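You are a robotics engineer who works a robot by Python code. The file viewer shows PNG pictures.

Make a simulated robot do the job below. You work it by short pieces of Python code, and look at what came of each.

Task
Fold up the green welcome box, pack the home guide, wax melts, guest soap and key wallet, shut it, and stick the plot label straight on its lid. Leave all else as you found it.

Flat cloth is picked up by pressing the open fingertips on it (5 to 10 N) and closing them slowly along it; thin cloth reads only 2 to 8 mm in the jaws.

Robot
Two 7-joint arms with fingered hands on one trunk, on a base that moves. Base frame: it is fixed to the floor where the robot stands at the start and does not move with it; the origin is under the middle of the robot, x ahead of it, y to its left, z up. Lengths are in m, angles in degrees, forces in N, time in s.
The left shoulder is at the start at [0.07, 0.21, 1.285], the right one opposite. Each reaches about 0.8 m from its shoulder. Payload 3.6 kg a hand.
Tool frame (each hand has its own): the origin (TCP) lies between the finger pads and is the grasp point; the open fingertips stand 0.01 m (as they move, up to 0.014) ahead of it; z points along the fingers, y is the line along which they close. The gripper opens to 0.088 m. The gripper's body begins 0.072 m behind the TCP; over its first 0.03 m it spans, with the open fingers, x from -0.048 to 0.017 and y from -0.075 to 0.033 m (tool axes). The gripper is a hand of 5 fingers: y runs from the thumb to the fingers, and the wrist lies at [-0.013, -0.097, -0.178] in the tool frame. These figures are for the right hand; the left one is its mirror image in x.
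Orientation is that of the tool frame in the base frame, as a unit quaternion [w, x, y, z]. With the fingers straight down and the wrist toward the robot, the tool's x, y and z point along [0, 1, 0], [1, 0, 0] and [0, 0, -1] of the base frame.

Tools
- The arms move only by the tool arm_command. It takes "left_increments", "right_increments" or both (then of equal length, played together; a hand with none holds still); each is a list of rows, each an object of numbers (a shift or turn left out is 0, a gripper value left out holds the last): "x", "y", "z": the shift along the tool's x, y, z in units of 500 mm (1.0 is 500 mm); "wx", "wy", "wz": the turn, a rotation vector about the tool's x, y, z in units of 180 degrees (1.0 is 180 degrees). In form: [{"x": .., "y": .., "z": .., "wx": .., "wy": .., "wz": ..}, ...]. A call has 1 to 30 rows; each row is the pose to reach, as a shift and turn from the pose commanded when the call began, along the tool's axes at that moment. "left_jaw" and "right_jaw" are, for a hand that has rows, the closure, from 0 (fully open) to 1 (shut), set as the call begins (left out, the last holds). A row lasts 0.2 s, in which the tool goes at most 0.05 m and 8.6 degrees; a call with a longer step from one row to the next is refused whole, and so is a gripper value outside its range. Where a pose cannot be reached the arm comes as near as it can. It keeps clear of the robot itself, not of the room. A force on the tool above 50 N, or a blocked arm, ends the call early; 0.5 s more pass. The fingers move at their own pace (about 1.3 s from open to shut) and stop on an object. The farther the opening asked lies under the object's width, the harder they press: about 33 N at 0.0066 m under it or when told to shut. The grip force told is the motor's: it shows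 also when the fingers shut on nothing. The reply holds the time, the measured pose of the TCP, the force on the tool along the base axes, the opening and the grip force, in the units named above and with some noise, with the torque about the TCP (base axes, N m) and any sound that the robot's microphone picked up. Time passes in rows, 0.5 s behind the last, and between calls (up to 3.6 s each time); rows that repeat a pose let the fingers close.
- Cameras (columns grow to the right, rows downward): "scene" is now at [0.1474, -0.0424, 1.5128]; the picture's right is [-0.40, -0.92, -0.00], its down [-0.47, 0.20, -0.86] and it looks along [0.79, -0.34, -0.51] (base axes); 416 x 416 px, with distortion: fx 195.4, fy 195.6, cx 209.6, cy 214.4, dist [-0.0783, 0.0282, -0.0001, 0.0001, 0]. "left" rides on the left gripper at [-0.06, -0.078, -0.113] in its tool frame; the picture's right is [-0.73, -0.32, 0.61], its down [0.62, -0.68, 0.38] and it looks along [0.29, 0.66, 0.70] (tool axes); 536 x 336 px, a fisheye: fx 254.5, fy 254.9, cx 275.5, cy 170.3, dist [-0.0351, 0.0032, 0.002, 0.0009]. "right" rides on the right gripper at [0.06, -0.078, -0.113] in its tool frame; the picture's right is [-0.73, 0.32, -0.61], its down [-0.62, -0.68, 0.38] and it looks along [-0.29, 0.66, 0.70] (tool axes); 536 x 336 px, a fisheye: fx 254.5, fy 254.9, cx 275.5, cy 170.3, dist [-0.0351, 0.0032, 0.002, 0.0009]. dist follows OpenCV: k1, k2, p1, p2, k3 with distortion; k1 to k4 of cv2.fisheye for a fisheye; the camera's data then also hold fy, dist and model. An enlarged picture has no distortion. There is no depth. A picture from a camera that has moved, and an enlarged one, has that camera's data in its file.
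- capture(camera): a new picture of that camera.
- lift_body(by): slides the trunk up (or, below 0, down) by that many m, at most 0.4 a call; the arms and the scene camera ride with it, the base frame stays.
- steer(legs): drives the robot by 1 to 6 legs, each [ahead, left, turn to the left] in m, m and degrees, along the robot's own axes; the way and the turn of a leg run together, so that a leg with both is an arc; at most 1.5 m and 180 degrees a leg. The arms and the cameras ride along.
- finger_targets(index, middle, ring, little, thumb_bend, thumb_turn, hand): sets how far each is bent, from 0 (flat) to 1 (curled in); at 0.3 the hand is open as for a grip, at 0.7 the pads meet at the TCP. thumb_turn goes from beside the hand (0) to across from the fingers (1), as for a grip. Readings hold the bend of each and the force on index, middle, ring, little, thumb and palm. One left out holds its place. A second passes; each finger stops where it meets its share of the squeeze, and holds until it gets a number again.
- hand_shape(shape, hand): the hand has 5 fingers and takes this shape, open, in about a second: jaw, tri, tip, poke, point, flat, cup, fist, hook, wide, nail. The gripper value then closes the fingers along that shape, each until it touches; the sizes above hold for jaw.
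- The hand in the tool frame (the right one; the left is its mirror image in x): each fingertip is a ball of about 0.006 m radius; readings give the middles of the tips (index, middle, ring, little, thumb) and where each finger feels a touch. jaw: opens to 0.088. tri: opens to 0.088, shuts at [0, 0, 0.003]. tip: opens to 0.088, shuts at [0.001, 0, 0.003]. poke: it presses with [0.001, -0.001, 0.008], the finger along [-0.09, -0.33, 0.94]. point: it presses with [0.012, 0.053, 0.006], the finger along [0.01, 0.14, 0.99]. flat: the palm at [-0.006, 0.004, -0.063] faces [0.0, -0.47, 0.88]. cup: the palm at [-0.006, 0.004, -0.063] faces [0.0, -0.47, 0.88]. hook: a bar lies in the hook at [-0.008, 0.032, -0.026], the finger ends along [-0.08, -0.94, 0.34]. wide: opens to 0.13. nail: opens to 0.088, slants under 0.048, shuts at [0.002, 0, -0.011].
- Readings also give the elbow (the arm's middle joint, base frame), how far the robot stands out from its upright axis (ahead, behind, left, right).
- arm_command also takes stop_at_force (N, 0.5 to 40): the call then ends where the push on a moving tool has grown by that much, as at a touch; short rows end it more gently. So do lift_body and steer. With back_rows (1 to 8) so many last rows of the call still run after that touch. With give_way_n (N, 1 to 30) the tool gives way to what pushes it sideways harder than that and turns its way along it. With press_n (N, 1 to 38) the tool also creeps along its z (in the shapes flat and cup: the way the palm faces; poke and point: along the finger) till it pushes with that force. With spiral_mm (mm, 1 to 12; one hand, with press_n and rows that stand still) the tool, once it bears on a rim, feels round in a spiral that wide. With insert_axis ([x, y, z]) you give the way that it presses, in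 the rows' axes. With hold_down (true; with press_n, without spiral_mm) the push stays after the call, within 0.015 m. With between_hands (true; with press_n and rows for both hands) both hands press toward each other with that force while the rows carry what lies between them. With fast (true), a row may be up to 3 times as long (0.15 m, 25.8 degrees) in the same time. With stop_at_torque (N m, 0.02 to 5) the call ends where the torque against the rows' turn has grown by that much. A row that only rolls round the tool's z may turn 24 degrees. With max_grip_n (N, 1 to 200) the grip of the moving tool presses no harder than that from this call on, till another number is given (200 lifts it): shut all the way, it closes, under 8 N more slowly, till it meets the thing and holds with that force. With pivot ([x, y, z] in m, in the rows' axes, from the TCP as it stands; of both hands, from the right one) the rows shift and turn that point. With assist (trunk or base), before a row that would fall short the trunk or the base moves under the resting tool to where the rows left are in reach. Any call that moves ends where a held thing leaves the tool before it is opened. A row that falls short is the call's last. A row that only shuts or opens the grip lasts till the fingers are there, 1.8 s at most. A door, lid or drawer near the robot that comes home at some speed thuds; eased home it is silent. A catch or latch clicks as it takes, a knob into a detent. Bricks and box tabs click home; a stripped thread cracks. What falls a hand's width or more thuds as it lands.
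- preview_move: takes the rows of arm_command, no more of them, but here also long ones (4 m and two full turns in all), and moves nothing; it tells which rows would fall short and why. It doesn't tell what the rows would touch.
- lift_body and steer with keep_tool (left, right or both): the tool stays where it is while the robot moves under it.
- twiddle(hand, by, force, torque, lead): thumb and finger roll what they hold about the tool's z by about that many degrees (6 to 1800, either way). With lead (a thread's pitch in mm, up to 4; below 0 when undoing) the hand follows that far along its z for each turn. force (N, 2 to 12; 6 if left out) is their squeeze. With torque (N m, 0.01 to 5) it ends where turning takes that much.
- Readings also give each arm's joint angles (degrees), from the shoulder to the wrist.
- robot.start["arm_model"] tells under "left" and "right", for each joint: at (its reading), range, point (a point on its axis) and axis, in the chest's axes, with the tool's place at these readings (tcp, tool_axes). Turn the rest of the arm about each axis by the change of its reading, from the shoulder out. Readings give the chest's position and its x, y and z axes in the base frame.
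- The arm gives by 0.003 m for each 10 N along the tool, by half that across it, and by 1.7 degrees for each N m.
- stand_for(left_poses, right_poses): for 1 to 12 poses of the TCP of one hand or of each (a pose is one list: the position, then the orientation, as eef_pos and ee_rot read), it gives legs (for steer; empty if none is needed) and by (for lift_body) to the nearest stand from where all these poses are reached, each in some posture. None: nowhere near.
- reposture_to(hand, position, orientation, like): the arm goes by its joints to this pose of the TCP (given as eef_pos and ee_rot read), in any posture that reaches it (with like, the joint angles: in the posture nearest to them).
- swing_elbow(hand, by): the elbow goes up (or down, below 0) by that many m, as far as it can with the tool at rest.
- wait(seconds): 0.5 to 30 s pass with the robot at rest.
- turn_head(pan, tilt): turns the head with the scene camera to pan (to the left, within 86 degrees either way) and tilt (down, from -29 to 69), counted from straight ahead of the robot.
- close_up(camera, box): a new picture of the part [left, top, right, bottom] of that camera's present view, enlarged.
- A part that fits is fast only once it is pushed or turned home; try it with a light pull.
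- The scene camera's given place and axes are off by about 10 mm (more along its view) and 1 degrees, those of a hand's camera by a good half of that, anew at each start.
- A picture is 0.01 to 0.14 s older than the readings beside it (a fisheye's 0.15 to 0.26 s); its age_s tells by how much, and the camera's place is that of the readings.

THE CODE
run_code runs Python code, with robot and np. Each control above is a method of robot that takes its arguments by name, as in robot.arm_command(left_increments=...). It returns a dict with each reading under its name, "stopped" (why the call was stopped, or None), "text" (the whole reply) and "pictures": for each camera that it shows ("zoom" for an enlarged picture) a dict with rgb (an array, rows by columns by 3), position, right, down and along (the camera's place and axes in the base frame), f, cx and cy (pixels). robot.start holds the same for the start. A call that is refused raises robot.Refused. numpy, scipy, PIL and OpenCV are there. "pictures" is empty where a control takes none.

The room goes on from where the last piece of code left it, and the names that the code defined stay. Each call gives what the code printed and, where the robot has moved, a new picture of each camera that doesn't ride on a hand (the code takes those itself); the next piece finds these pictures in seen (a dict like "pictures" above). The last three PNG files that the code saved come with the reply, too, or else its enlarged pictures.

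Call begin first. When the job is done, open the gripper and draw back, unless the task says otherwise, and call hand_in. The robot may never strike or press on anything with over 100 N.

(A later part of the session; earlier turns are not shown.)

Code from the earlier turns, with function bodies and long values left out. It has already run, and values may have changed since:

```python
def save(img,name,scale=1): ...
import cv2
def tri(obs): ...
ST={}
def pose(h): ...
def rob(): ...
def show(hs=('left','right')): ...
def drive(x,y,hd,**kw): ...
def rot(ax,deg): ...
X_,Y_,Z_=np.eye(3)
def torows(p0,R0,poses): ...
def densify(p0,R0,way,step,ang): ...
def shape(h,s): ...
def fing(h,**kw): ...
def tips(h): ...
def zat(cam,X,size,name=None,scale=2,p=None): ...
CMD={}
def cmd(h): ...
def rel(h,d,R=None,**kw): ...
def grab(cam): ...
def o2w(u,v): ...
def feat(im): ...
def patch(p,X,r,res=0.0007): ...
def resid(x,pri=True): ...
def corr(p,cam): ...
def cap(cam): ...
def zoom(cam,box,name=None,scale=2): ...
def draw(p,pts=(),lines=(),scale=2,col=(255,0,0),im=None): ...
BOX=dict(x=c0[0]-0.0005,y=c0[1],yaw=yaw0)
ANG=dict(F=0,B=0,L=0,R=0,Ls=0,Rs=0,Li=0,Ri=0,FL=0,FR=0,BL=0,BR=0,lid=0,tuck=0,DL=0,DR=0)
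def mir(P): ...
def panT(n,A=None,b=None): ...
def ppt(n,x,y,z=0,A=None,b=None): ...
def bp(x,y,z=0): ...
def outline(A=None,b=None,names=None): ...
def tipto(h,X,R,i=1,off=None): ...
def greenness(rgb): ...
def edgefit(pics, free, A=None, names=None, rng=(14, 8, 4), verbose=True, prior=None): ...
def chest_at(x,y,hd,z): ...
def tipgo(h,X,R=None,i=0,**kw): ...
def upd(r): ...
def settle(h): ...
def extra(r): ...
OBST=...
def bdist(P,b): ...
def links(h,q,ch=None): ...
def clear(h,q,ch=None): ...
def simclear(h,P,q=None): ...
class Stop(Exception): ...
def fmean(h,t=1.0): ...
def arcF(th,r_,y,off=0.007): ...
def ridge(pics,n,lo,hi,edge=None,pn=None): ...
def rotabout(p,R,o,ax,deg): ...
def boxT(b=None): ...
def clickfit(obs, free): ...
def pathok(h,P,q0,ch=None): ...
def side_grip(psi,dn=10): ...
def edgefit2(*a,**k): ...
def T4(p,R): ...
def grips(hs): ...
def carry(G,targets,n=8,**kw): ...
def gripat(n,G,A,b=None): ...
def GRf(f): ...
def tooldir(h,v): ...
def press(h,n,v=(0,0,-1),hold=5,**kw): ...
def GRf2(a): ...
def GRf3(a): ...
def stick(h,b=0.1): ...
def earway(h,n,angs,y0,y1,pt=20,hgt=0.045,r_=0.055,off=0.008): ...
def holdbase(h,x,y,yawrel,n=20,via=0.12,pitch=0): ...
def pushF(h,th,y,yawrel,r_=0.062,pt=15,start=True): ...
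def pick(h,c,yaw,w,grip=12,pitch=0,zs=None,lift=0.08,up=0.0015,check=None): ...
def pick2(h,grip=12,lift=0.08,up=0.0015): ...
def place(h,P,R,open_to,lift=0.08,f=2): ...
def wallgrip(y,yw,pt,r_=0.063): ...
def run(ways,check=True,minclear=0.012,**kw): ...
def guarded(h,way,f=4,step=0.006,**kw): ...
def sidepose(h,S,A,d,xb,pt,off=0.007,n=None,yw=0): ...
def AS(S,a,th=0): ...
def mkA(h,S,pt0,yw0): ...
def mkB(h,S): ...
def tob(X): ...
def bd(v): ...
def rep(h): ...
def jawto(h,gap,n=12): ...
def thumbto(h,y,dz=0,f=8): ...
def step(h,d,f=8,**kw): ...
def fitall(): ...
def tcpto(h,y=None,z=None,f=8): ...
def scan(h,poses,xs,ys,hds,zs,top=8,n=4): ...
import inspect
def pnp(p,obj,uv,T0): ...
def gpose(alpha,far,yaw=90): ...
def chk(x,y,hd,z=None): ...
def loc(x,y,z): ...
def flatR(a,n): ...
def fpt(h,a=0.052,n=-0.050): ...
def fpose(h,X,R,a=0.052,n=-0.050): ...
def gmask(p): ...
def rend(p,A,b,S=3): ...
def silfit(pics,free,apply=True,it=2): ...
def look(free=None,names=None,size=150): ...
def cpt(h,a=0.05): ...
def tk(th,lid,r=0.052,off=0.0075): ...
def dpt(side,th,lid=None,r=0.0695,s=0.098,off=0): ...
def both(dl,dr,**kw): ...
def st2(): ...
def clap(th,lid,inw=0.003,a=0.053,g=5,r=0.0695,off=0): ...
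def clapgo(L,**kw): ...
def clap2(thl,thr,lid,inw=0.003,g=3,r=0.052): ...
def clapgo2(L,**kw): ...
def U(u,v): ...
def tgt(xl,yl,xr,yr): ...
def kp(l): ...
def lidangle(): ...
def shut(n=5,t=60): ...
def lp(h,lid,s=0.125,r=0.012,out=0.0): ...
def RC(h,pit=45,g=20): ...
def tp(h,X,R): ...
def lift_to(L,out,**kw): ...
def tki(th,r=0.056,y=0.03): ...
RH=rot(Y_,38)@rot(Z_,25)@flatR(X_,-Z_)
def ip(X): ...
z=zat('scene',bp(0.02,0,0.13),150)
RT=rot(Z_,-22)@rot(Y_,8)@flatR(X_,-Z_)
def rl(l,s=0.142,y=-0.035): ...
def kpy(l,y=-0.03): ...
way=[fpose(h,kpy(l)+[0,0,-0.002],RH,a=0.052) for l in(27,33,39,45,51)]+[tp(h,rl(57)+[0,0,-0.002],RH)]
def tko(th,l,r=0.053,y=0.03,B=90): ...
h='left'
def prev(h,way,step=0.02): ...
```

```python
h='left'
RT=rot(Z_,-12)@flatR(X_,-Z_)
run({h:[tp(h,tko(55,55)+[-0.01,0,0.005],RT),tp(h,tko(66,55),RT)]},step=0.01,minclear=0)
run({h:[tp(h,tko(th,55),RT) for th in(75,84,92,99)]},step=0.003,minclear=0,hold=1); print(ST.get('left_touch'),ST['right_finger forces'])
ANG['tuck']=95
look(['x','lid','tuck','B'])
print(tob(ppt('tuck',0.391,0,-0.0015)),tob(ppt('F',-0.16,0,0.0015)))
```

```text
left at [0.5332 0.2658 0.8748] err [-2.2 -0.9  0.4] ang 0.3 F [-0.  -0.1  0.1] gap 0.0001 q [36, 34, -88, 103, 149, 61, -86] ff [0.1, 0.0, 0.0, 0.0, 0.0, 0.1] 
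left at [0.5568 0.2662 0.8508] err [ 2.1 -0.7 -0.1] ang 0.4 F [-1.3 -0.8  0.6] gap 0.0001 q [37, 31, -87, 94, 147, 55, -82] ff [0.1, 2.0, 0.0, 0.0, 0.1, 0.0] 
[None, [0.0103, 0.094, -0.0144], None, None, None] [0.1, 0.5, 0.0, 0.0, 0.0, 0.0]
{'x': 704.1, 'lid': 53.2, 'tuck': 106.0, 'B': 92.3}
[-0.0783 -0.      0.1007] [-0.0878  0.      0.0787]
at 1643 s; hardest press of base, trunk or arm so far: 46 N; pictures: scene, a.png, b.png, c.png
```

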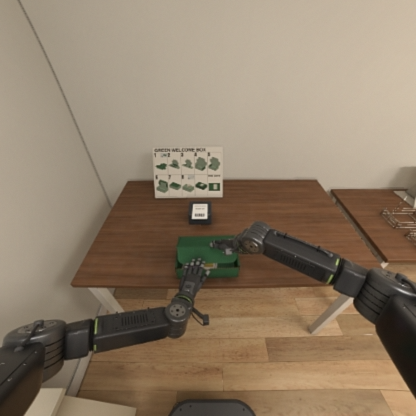

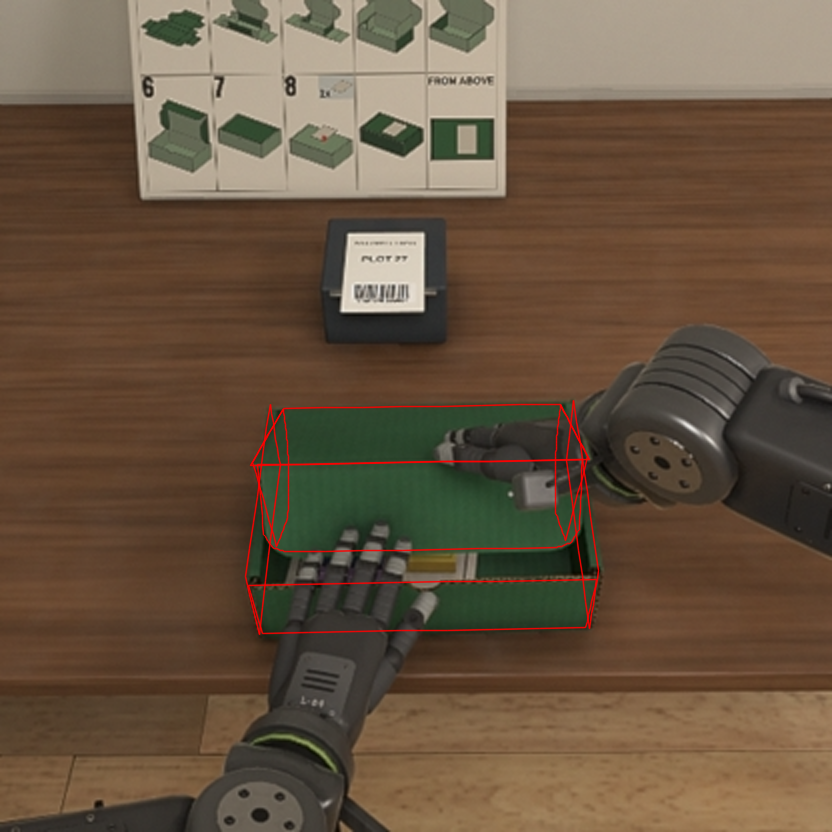

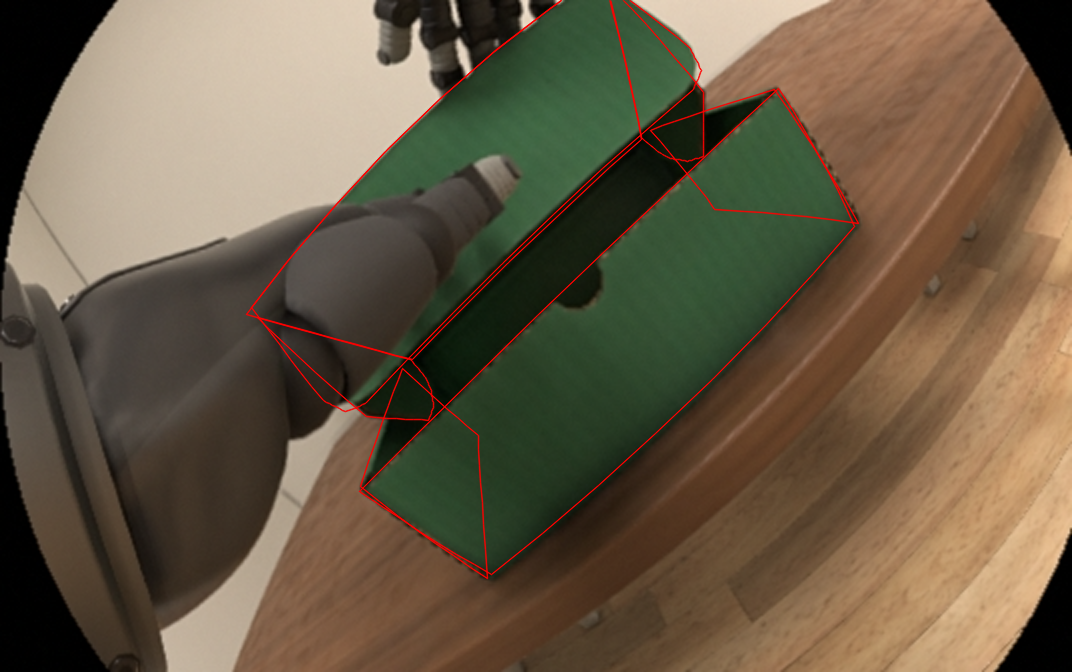

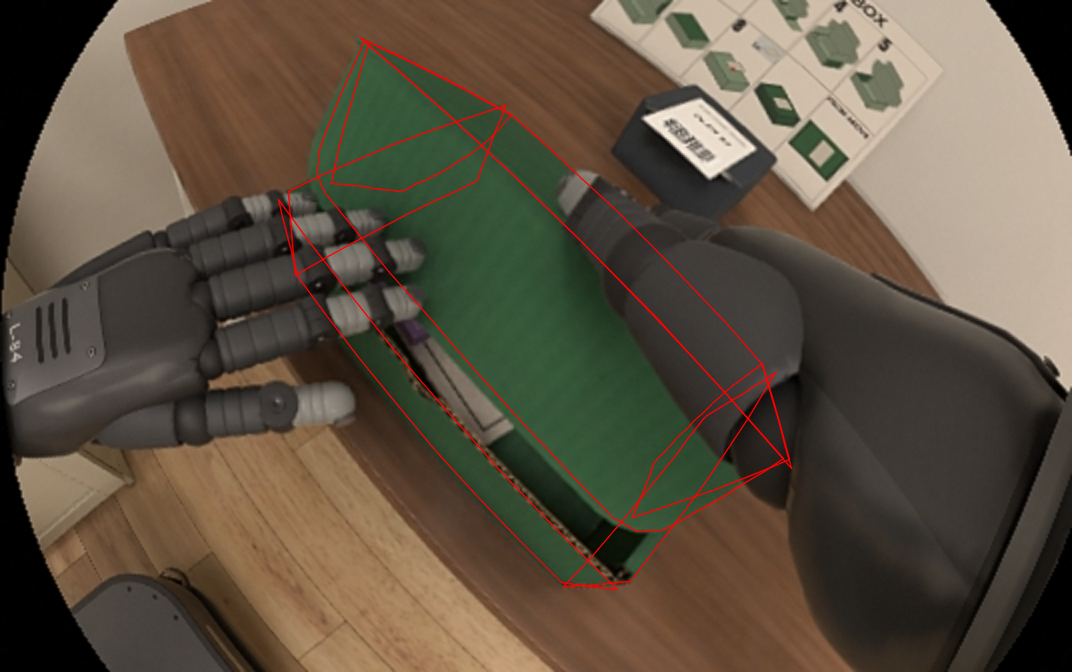

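```python
W={}
H0=ppt('lid',0.159,0,0)
for h,tipi in(('left',1),('right',1)):
    p,R=cmd(h); X=tips(h)[1]; W[h]=[(p+(H0+rot(Y_,-a)@(X-H0))-X,R) for a in(4,8,12)]
r=run(W,step=0.002,minclear=0,stop_at_force=4); print(tips('left')[1],tips('right')[1])
ANG['lid']=65; ANG['tuck']=102
look(['lid'])
```

```text
left at [0.5499 0.2649 0.8186] err [ 1.8 -2.1  0.8] ang 0.4 F [-2.2  0.4  0.5] gap 0.0001 q [34, 29, -88, 88, 142, 53, -78] ff [0.1, 1.8, 0.1, 0.0, 0.0, 0.0] 
right at [0.5829 0.1744 0.9157] err [-0.1 -0.5  1.5] ang 0.0 F [0.6 0.8 0.6] gap 0.0001 q [54, 31, -76, 88, 52, -51, 42] ff [0.0, 0.0, 0.6, 0.1, 0.0, 0.1] 
[0.6206 0.2588 0.8738] [0.6706 0.1957 0.9187]
{'lid': 64.5}
at 1647 s; hardest press of base, trunk or arm so far: 46 N; pictures: scene, a.png, b.png, c.png
```

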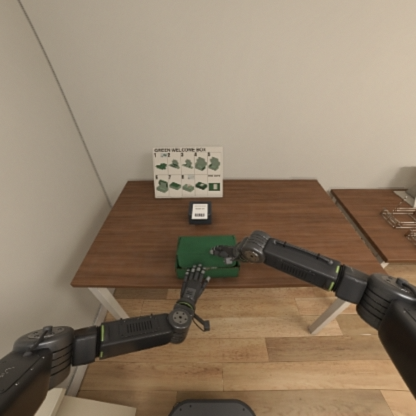

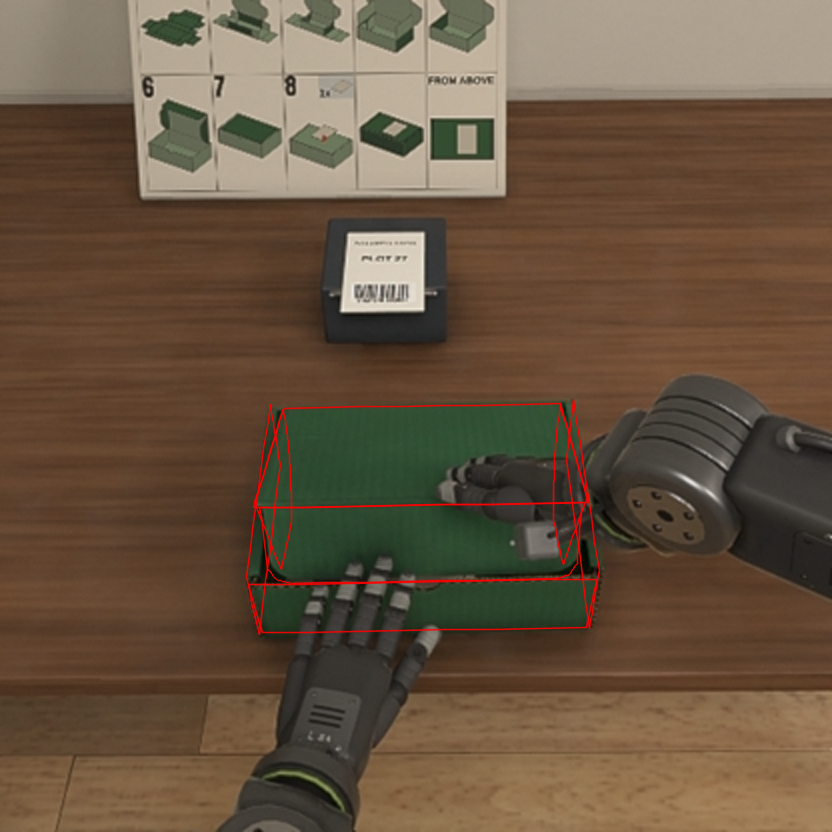

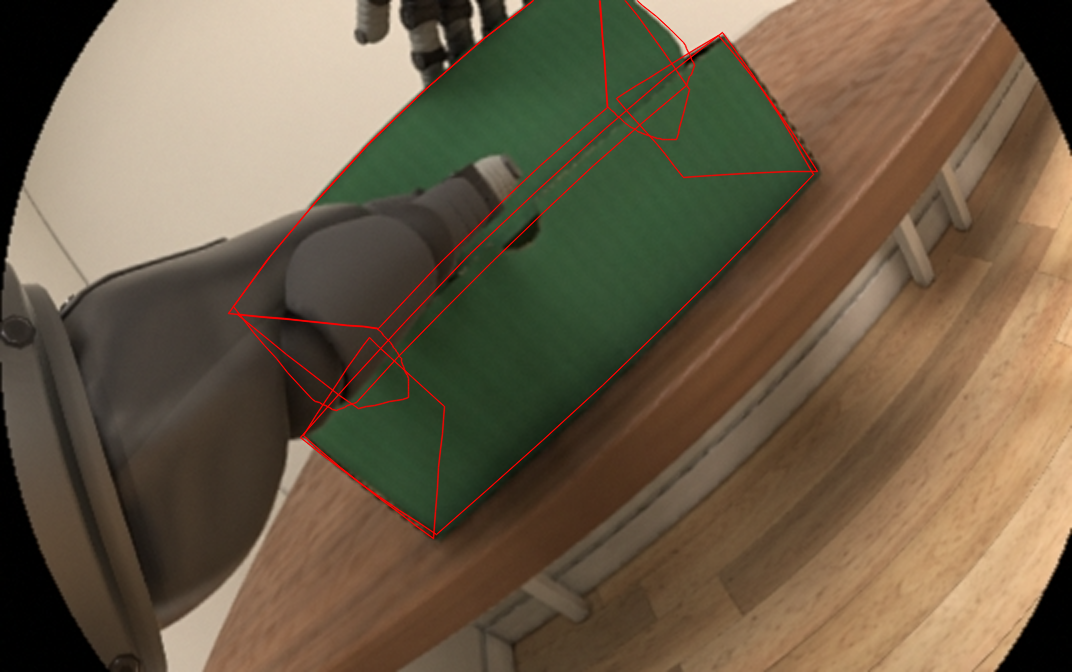

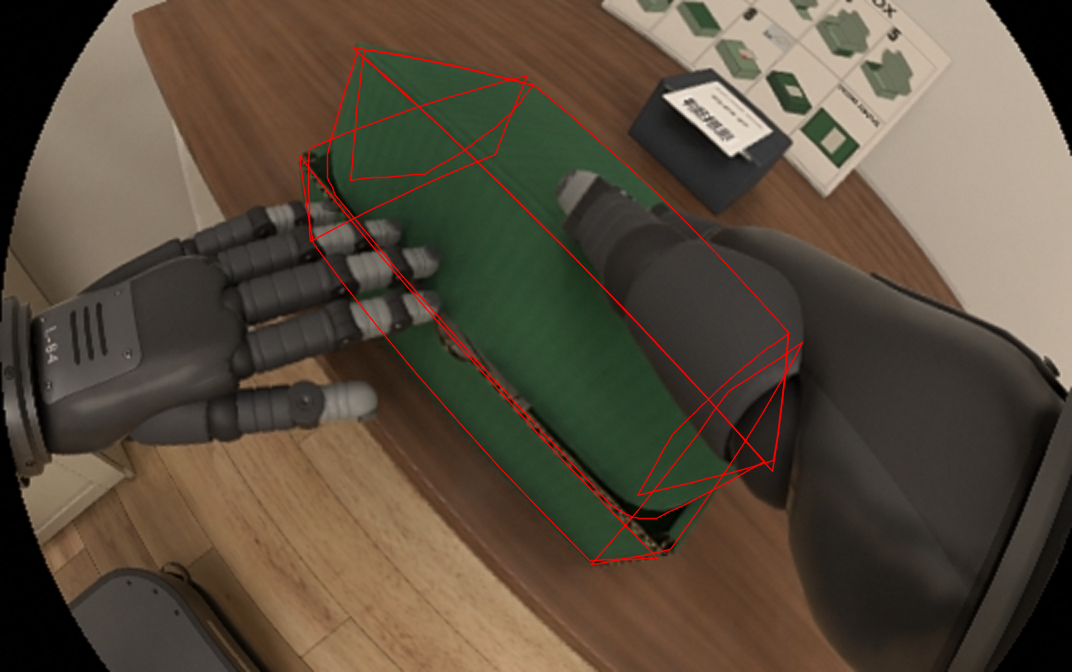

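```python
both([0,0,-0.004],[-0.002,0,-0.006])
rel('left',[-0.02,0,0.004],step=0.004,minclear=0,quiet=True); rel('left',[-0.05,0.07,0.01],step=0.015,quiet=True)
h='right'; p,R=cmd(h); X=tips(h)[1]
guarded(h,[(p+(H0+rot(Y_,-a)@(X-H0))-X,R) for a in(6,12,18)],f=7,step=0.003,minclear=0); print(tips(h)[1])
rel(h,[0,0,-0.018],step=0.0015,stop_at_force=5,minclear=0); print(tips(h)[1])
r=rel(h,[0,0,0],press_n=7,insert_axis=tooldir(h,(0,0,-1)),hold=8,minclear=0); print(tips(h)[1])
rel(h,[0,0,0.015],step=0.002,minclear=0,hold=1); rel(h,[0,0,0.04],step=0.008,minclear=0,hold=3)
ANG['lid']=90; ANG['B']=89; ANG['tuck']=90
look()
zl=zat('left',bp(-0.05,0.0,0.07),230,'b.png')
```

```text
right at [0.5699 0.1751 0.872 ] err [-1.6  0.3 -1.5] ang 0.2 F [ 1.2 -0.3  1. ] gap 0.0001 q [49, 30, -77, 85, 48, -46, 42] ff [0.0, 1.3, 0.2, 0.0, 0.1, 0.0] 
[0.6583 0.1969 0.8733]
  > ["stopped in row 12 (right hand): the force on the tool changed by as much as was asked; the commanded pose now lies on the row's line, as far along as the tool got"]
right at [0.5703 0.1745 0.8584] err [ 0.4 -0.6  4.4] ang 0.9 F [-0.5  0.4  4. ] gap 0.0001 q [48, 29, -77, 83, 47, -44, 41] ff [0.1, 1.9, 2.4, 0.1, 0.0, 0.0] STOP
[0.658  0.1964 0.8625]
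right at [0.5695 0.1742 0.8568] err [-0.8 -0.3 -1.6] ang 0.3 F [ 0.5 -0.5  6.5] gap 0.0001 q [48, 29, -77, 83, 46, -44, 41] ff [0.0, 3.9, 3.0, 0.0, 0.1, 0.0] 
[0.6589 0.1971 0.8627]
right at [0.5686 0.1748 0.8705] err [-0.9  0.6 -1.3] ang 1.0 F [ 0.7  0.2 -0.3] gap 0.0001 q [49, 30, -77, 85, 48, -46, 42] ff [0.0, 0.1, 0.1, 0.0, 0.0, 0.0] 
right at [0.5687 0.1741 0.9084] err [ 0.  -0.6 -2.1] ang 0.0 F [-0.3 -0.3 -1.4] gap 0.0001 q [51, 32, -75, 91, 49, -51, 43] ff [0.1, 0.1, 0.0, 0.0, 0.0, 0.1]
at 1666 s; hardest press of base, trunk or arm so far: 46 N; pictures: scene, a.png, c.png, b.png
```

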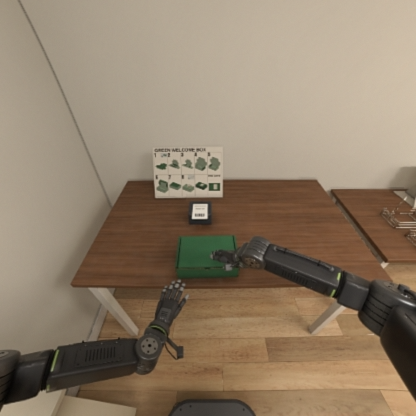

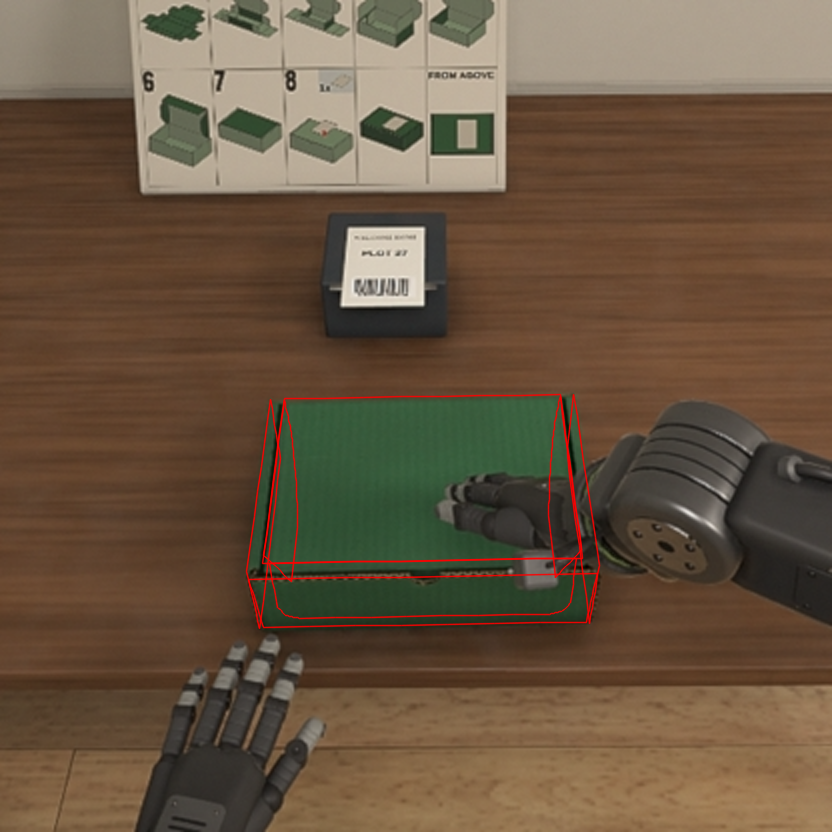

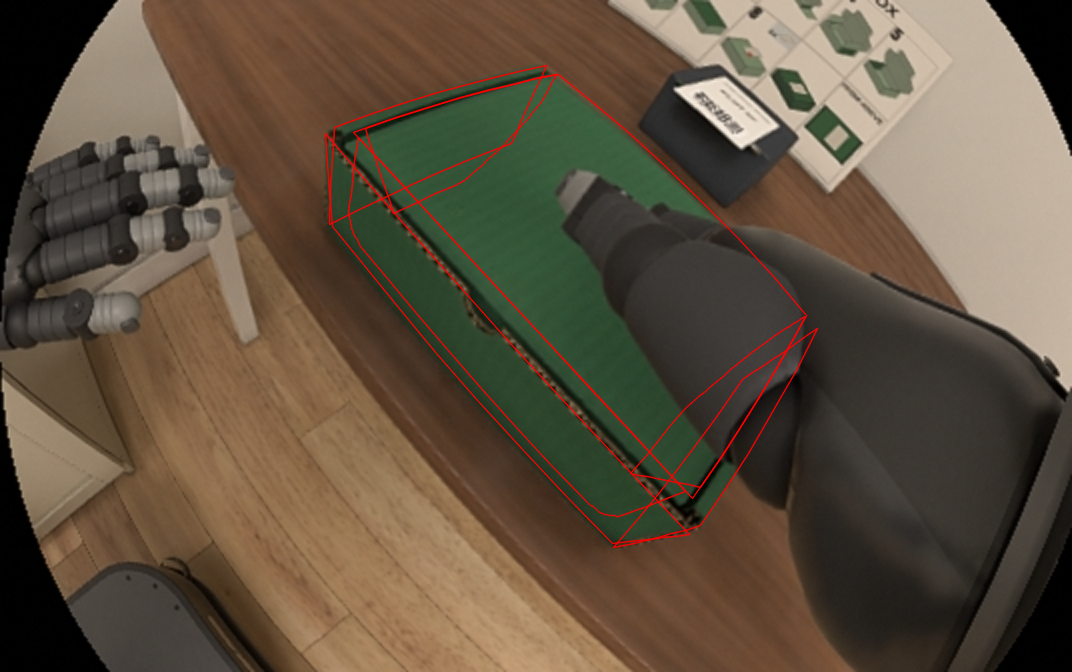

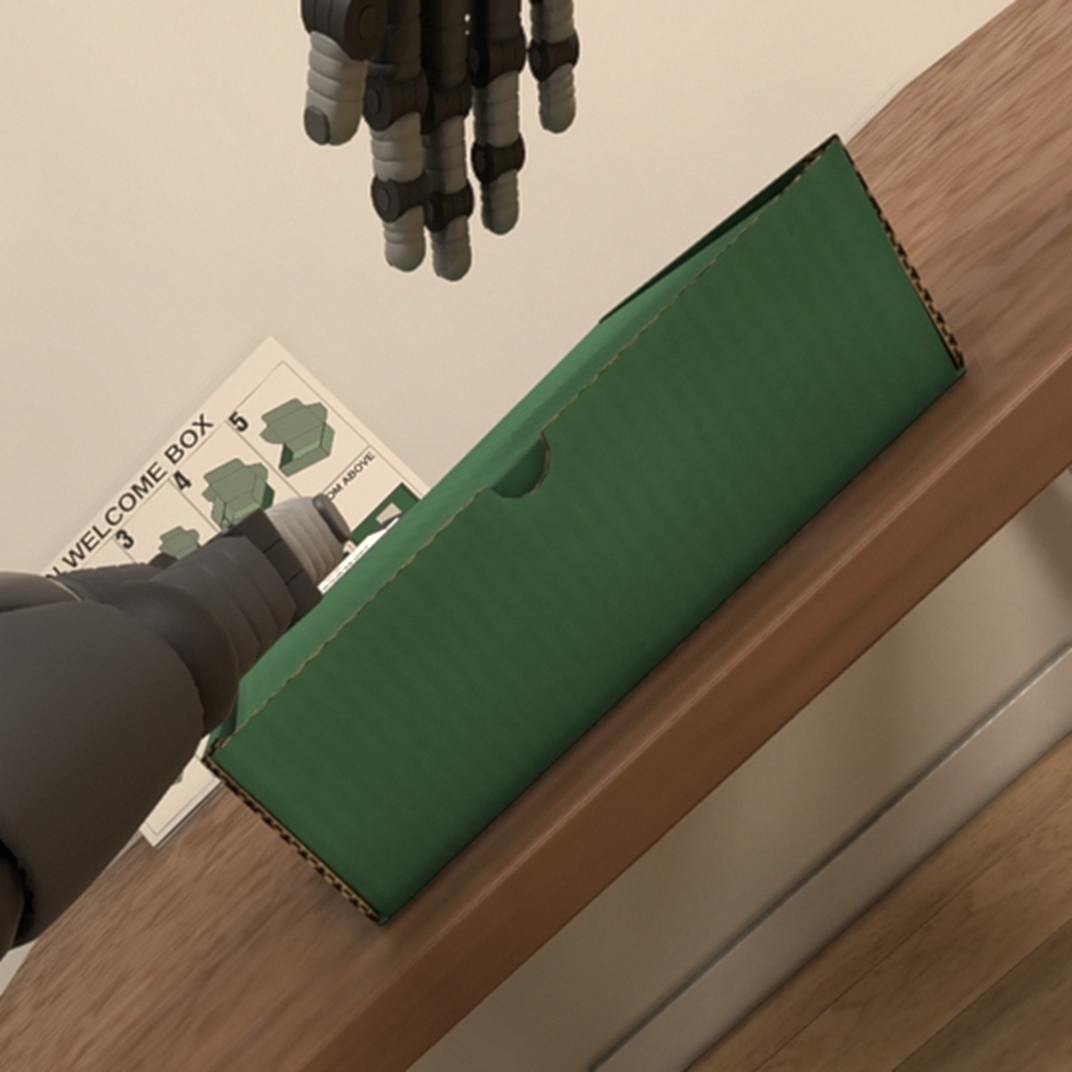

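```python
OBST['box']=([0.615,0.10,0.78],[0.79,0.36,0.862])
run({'right':[fpose('right',[0.74,0.10,0.97],rot(Z_,35)@rot(Y_,25)@flatR(X_,-Z_))]},step=0.02)
run({'left':[fpose('left',[0.60,0.42,0.95],rot(Z_,-10)@flatR(X_,-Y_)),fpose('left',[0.76,0.47,0.92],rot(Z_,-15)@flatR(X_,-Y_))]},step=0.02)
upd(robot.wait(seconds=20))
LC=np.array([0.97,0.275,0.865])
zs=zat('scene',LC,70,'a.png'); zl=zat('left',LC,100,'b.png',1); zr=zat('right',LC,110,'c.png',1)
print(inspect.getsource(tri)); print(zs['rgb'].shape,zl['rgb'].shape)
```

```text
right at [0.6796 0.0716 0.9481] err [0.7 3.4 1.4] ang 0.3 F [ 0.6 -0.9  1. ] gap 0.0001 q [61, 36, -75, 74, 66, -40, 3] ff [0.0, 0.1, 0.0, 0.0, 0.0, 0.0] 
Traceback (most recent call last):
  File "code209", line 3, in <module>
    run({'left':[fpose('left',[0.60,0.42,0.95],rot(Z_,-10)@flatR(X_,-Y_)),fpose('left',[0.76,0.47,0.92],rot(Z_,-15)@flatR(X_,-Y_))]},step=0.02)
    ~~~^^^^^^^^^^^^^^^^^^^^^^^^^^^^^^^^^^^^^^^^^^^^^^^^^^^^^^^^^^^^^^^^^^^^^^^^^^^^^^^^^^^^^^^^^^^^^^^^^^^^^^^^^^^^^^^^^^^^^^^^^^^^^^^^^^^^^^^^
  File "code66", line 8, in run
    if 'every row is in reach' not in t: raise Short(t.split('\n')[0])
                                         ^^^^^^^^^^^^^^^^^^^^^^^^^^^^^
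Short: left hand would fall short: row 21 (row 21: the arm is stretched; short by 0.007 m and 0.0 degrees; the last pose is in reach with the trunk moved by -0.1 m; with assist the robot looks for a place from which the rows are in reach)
at 1668 s; hardest press of base, trunk or arm so far: 46 N; pictures: scene
```

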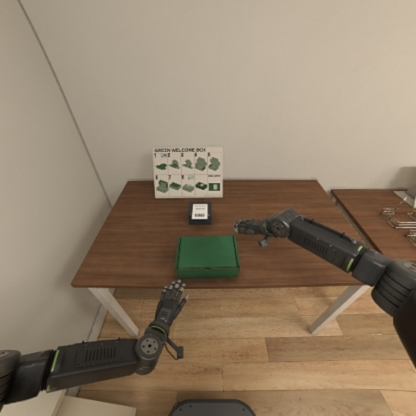

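```python
run({'left':[fpose('left',[0.58,0.42,0.96],rot(Z_,-10)@flatR(X_,-Y_)),fpose('left',[0.60,0.49,0.97],rot(Z_,-20)@rot(Y_,10)@flatR(X_,-Y_))]},step=0.02)
run({'right':[fpose('right',[0.66,0.06,1.0],rot(Z_,35)@rot(Y_,25)@flatR(X_,-Z_))]},step=0.02)
r=drive(0.26,rob()[1],rob()[2]); CMD.clear()
upd(robot.turn_head(pan=3,tilt=45))
upd(robot.wait(seconds=20))
LC=np.array([0.97,0.275,0.865])
zs=zat('scene',LC,70,'a.png'); zl=zat('left',LC,130,'b.png',2); zr=zat('right',LC,130,'c.png',2)
print(zs['rgb'].shape,zl['rgb'].shape)
```

```text
left at [0.5365 0.4576 0.9867] err [ 0.2 -2.4 -1.2] ang 0.3 F [ 0.1  0.1 -0.7] gap 0.0001 q [43, 69, -88, 91, 43, 35, 113] ff [0.0, 0.0, 0.0, 0.0, 0.0, 0.1] 
right at [0.598  0.0279 0.979 ] err [-0.9 -0.3  2.3] ang 0.2 F [ 0.4 -1.  -0.3] gap 0.0001 q [57, 54, -73, 100, 61, -43, 13] ff [0.0, 0.1, 0.0, 0.0, 0.0, 0.0] 
drive [ 0.262   0.2164 -0.8   ] None
(416, 416, 3) (536, 536, 3)
at 1697 s; hardest press of base, trunk or arm so far: 46 N; pictures: scene, a.png, b.png, c.png
```

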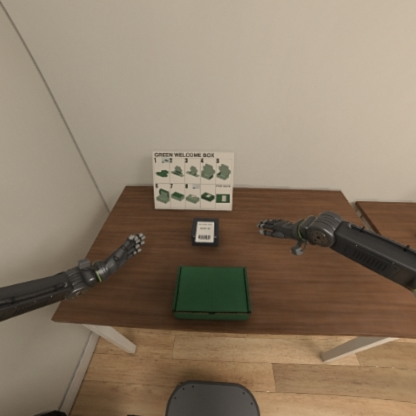

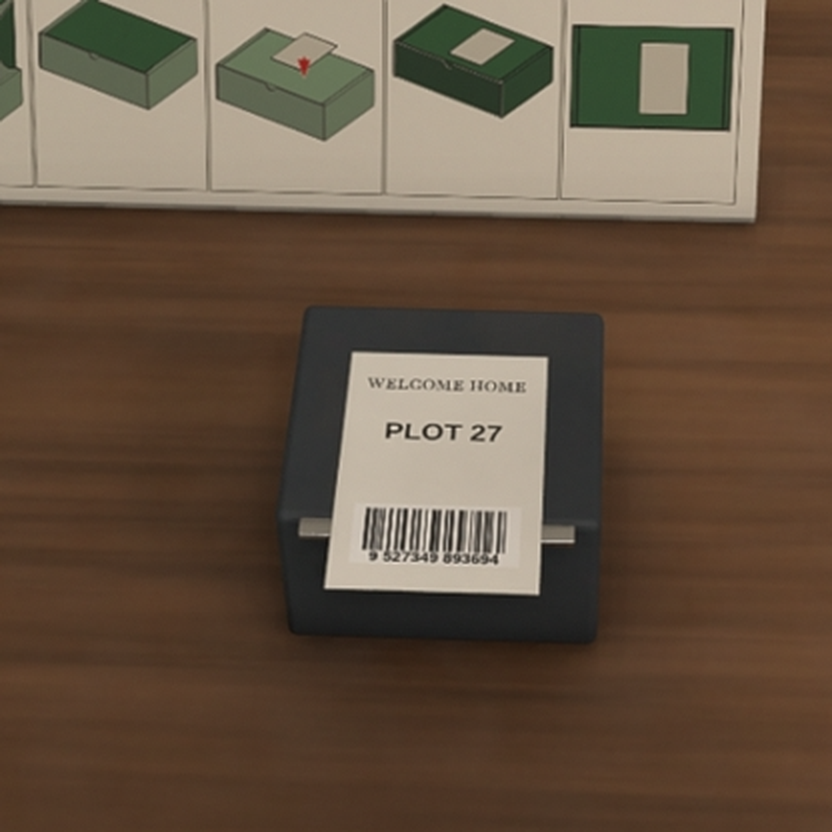

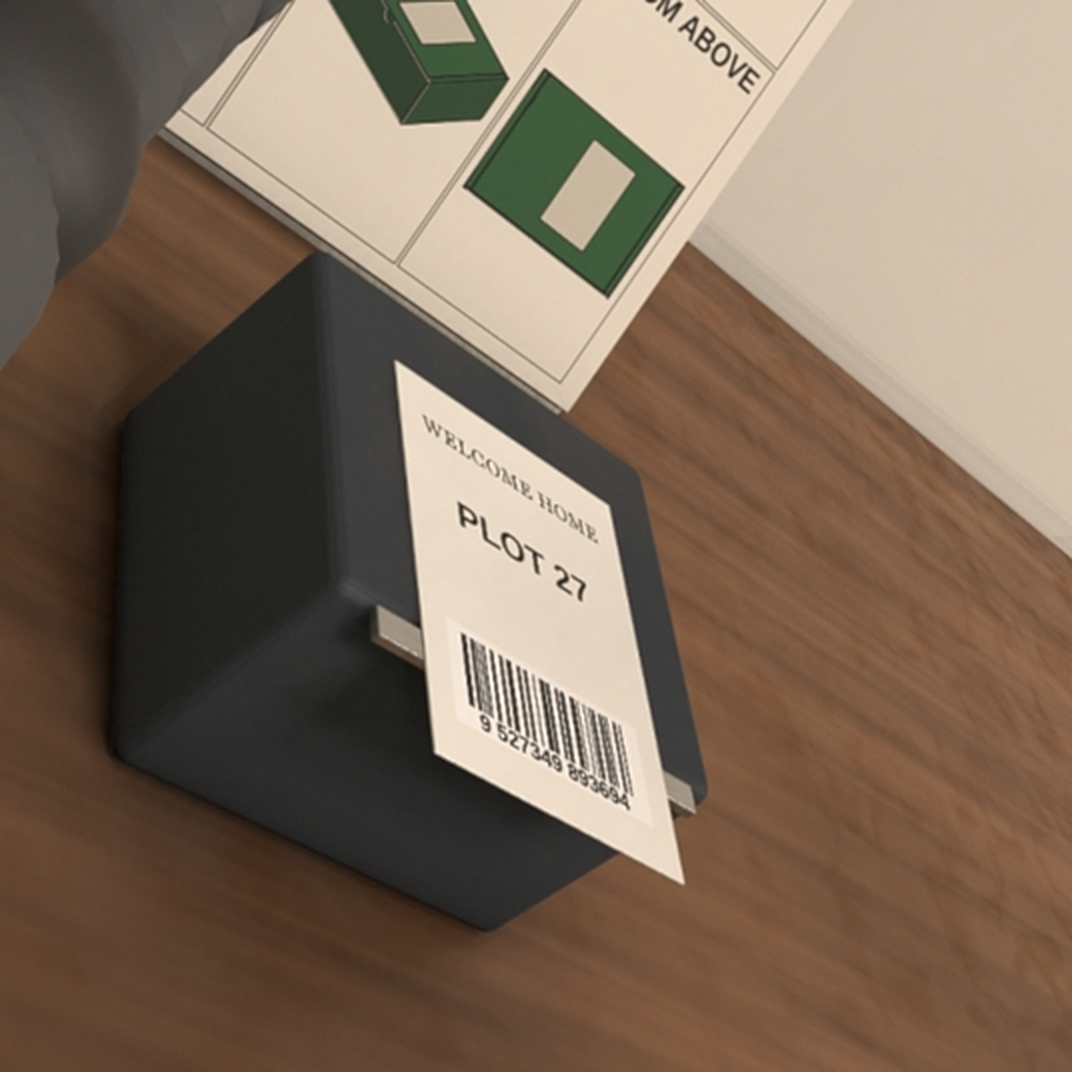

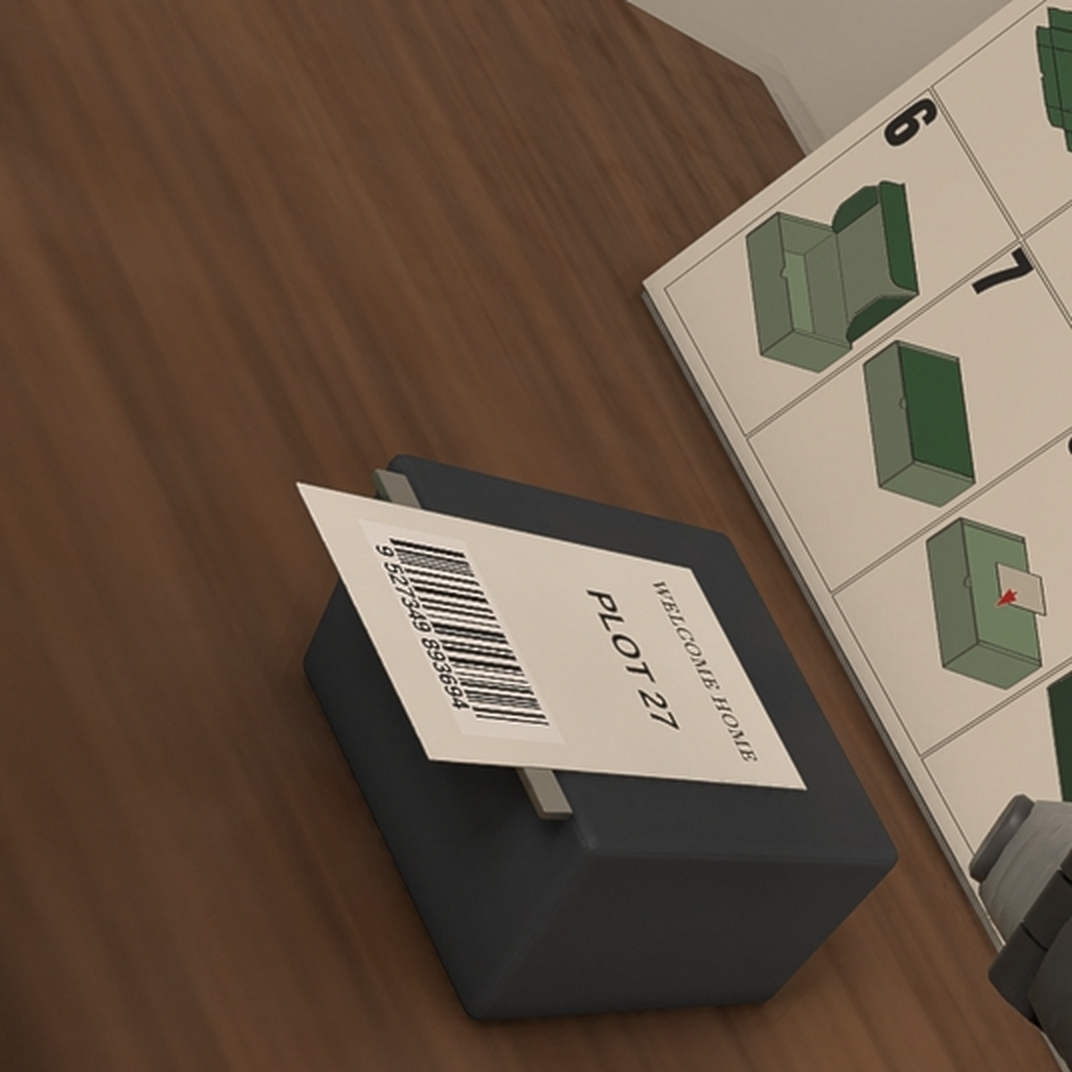

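```python
pts={'NL':((324,588),(434,753),(297,483)),'NR':((539,595),(685,883),(429,759)),'FR':((548,356),(609,504),(806,789)),'FL':((352,351),(395,361),(692,570)),
     'barL':((299,534),(372,631),(376,471)),'barR':((574,540),(696,812),(548,816))}
LP={}
for k,(a,b,c) in pts.items():
    X,e=tri([(zs,U(*a)),(zl,U(*b)),(zr,U(*c))]); LP[k]=X; print(k,X,e)
print(np.linalg.norm(LP['NL']-LP['NR']),np.linalg.norm(LP['NL']-LP['FL']),np.degrees(np.arctan2(*(LP['FL']-LP['NL']+LP['FR']-LP['NR'])[[1,0]])))
# card: label place
zc=zat('scene',tri([(zs,U(650,78)),(zl,U(575,183))])[0],36,'a.png')
Hm=cv2.getPerspectiveTransform(np.float32([[547,69],[685,187],[608,298],[464,187]]),np.float32([[-0.1275,0.082],[0.1275,0.082],[0.1275,-0.082],[-0.1275,-0.082]]))
print(cv2.perspectiveTransform(np.float32([[[597,139],[635,173],[584,251],[541,218]]]),Hm))
```

```text
NL [0.901  0.3068 0.8554] [0.0006, 0.0004, 0.0005]
NR [0.9005 0.231  0.856 ] [0.0005, 0.0003, 0.0004]
FR [1.0138 0.2309 0.8566] [0.0009, 0.0005, 0.0005]
FL [1.0144 0.3064 0.856 ] [0.0012, 0.0009, 0.0005]
barL [0.9261 0.3189 0.8535] [0.0002, 0.0001, 0.0002]
barR [0.9255 0.2188 0.8548] [0.001, 0.0006, 0.0006]
0.0758187283831382 0.11342495953061803 -0.10249225405541627
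[[[-0.0172  0.0575]
  [ 0.0549  0.0557]
  [ 0.0589 -0.0551]
  [-0.0181 -0.0558]]]
at 1697 s; hardest press of base, trunk or arm so far: 46 N; pictures: a.png
```

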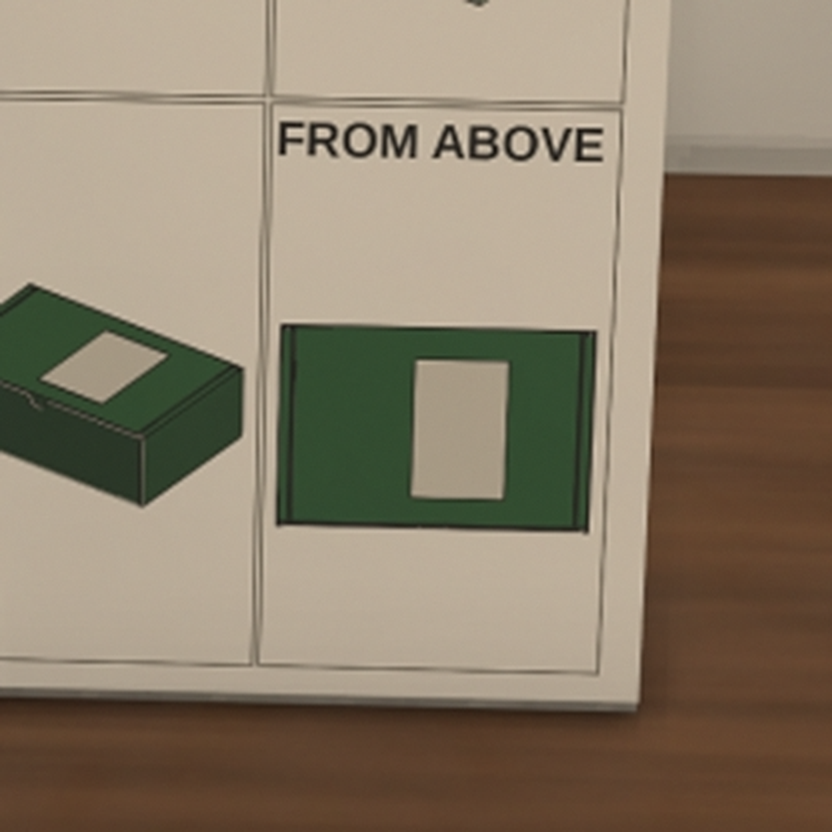

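```python
OBST['disp']=([0.93,0.205,0.78],[1.045,0.335,0.857])
ob=OBST.pop('box')
scan('left',[(np.array([0.912,0.265,0.856]),side_grip(0,10)),(np.array([0.90,0.35,0.87]),side_grip(0,10)),(np.array([0.87,0.265,0.93]),side_grip(0,15))],[0.25,0.33,0.41,0.48],[-0.1,0.0,0.1],[10,25,40],[1.2,1.3,1.38],top=6,n=5)
print()
scan('left',[(np.array([0.66,0.212,0.897]),side_grip(0,22)),(np.array([0.66,0.212,0.96]),side_grip(0,22)),(np.array([0.60,0.212,0.92]),side_grip(0,22))],[0.05,0.13,0.2,0.28],[-0.1,0.0,0.1],[10,25,40],[1.2,1.3,1.38],top=6,n=5)
OBST['box']=ob
shape('left','tri'); rel('left',[0,0,0],jaw=0.6,hold=5,quiet=True,max_grip_n=200); settle('left'); print(ST['left_fingertips'],ST['left_bend'])
rel('left',[0,0,0],jaw=1,hold=5,quiet=True,max_grip_n=10); settle('left'); print(ST['left_fingertips'],ST['left_bend'],ST['left_finger forces'])
pl=cap('left'); save(pl['rgb'],'a.png',2); zat('scene',pose('left')[0],80,'b.png')
```

```text
(33.1, (0.33, -0.1, 10, 1.3), 34, 0.055, [48, 41, -82, 70, 26, -26, -126])
(33.0, (0.41, -0.1, 10, 1.3), 33, 0.055, [37, 52, -77, 90, 11, -31, -115])
(32.9, (0.41, -0.1, 10, 1.38), 47, 0.055, [33, 42, -78, 70, -1, -21, -105])
(32.8, (0.41, 0.0, 25, 1.38), 33, 0.055, [37, 16, -81, 61, 3, -28, -120])
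(32.8, (0.48, -0.1, 25, 1.38), 45, 0.055, [37, 34, -86, 73, 1, -21, -113])
(32.8, (0.48, 0.0, 40, 1.38), 33, 0.055, [38, 10, -91, 64, 3, -28, -123])

(32.6, (0.13, -0.1, 10, 1.38), 33, 0.103, [43, 39, -81, 78, 31, -40, -129])
(30.8, (0.13, -0.1, 25, 1.38), 31, 0.108, [52, 18, -90, 61, 41, -36, -141])
(30.6, (0.2, -0.1, 25, 1.38), 31, 0.108, [47, 30, -89, 81, 29, -42, -131])
(30.4, (0.2, -0.1, 10, 1.38), 30, 0.109, [37, 48, -81, 94, 20, -43, -119])
(30.2, (0.28, -0.1, 40, 1.38), 30, 0.108, [49, 24, -97, 86, 27, -43, -133])
(29.5, (0.2, -0.1, 40, 1.38), 30, 0.109, [53, 10, -97, 65, 40, -37, -142])
[[-0.0064, 0.0226, 0.0039], [0.0071, 0.0241, 0.0031], [0.0212, -0.0058, -0.0466], [0.0314, -0.0073, -0.0517], [0.0006, -0.024, 0.0025]] [0.54, 0.54, 0.95, 0.96, 0.55, 1.0]
[[-0.0071, 0.0029, 0.0029], [0.0077, 0.0022, 0.0032], [0.0223, -0.0026, -0.0549], [0.0318, -0.005, -0.0591], [-0.0006, -0.0017, 0.0024]] [0.7, 0.71, 1.0, 1.0, 0.7, 1.0] [0.0, 0.1, 0.0, 0.0, 0.1, 0.0]
at 1706 s; hardest press of base, trunk or arm so far: 46 N; pictures: scene, a.png, b.png
```

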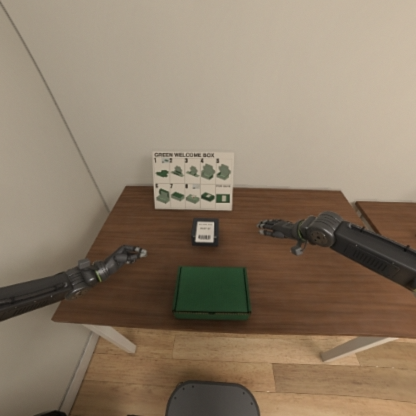

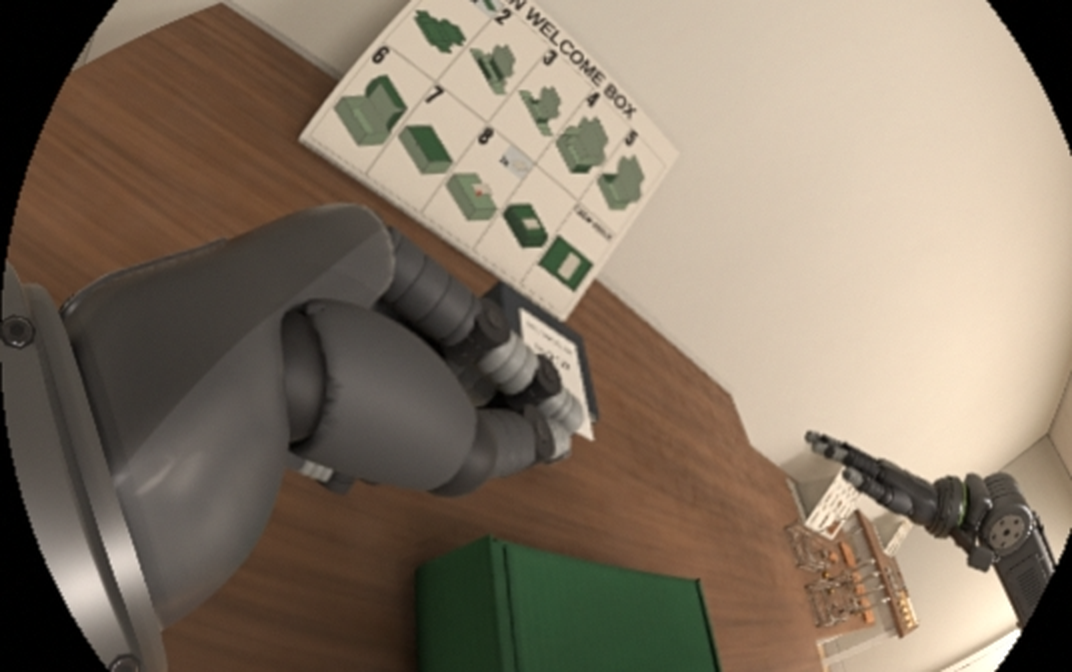

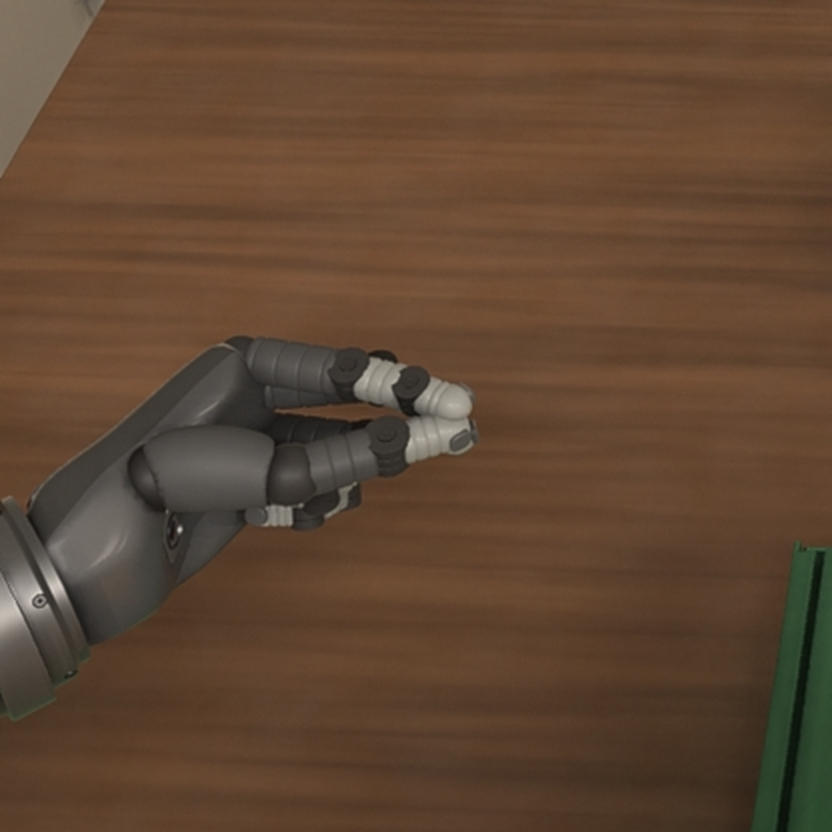

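```python
print(OBST)
show()
p=cap('scene'); 
```

```text
{'cab': ([-0.8, 0.615, 0], [0.265, 1.1, 0.825]), 'table': ([0.585, -0.6, 0.745], [1.4, 0.81, 0.78]), 'wallL': ([-2, 1.03, 0], [2, 1.2, 3]), 'wallB': ([1.4, -3, 0], [1.6, 2, 3]), 'card': ([1.17, 0.14, 0.78], [1.36, 0.6, 1.08]), 'disp': ([0.93, 0.205, 0.78], [1.045, 0.335, 0.857]), 'box': ([0.615, 0.1, 0.78], [0.79, 0.36, 0.862])}
left p [0.7503 0.454  0.9859] z [ 0.13 -0.99 -0.08] y [ 0.98  0.14 -0.15] F [-0.  -0.3  0.4] gap 0.0 q [43.0, 69.1, -88.4, 91.4, 42.6, 34.6, 113.4] ff [0.0, 0.1, 0.0, 0.0, 0.1, 0.0]
right p [0.8082 0.0215 0.9795] z [ 0.04  0.03 -1.  ] y [0.82 0.56 0.05] F [-0.1 -0.1 -0.2] gap 0.0001 q [56.7, 54.0, -73.2, 99.9, 60.9, -43.4, 13.3] ff [0.1, 0.0, 0.0, 0.0, 0.0, 0.0]
t 1706.1 rob [ 0.262   0.2164 -0.8   ] chest z 1.3038 stopped None
at 1706 s; hardest press of base, trunk or arm so far: 46 N; pictures: none, as the robot has not moved
```

```python
print(LP)
from PIL import Image
Image.fromarray(p['rgb']).resize((832,832),Image.LANCZOS).save('s.png')
```

```text
{'NL': array([0.901 , 0.3068, 0.8554]), 'NR': array([0.9005, 0.231 , 0.856 ]), 'FR': array([1.0138, 0.2309, 0.8566]), 'FL': array([1.0144, 0.3064, 0.856 ]), 'barL': array([0.9261, 0.3189, 0.8535]), 'barR': array([0.9255, 0.2188, 0.8548])}
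at 1706 s; hardest press of base, trunk or arm so far: 46 N; pictures: s.png
```

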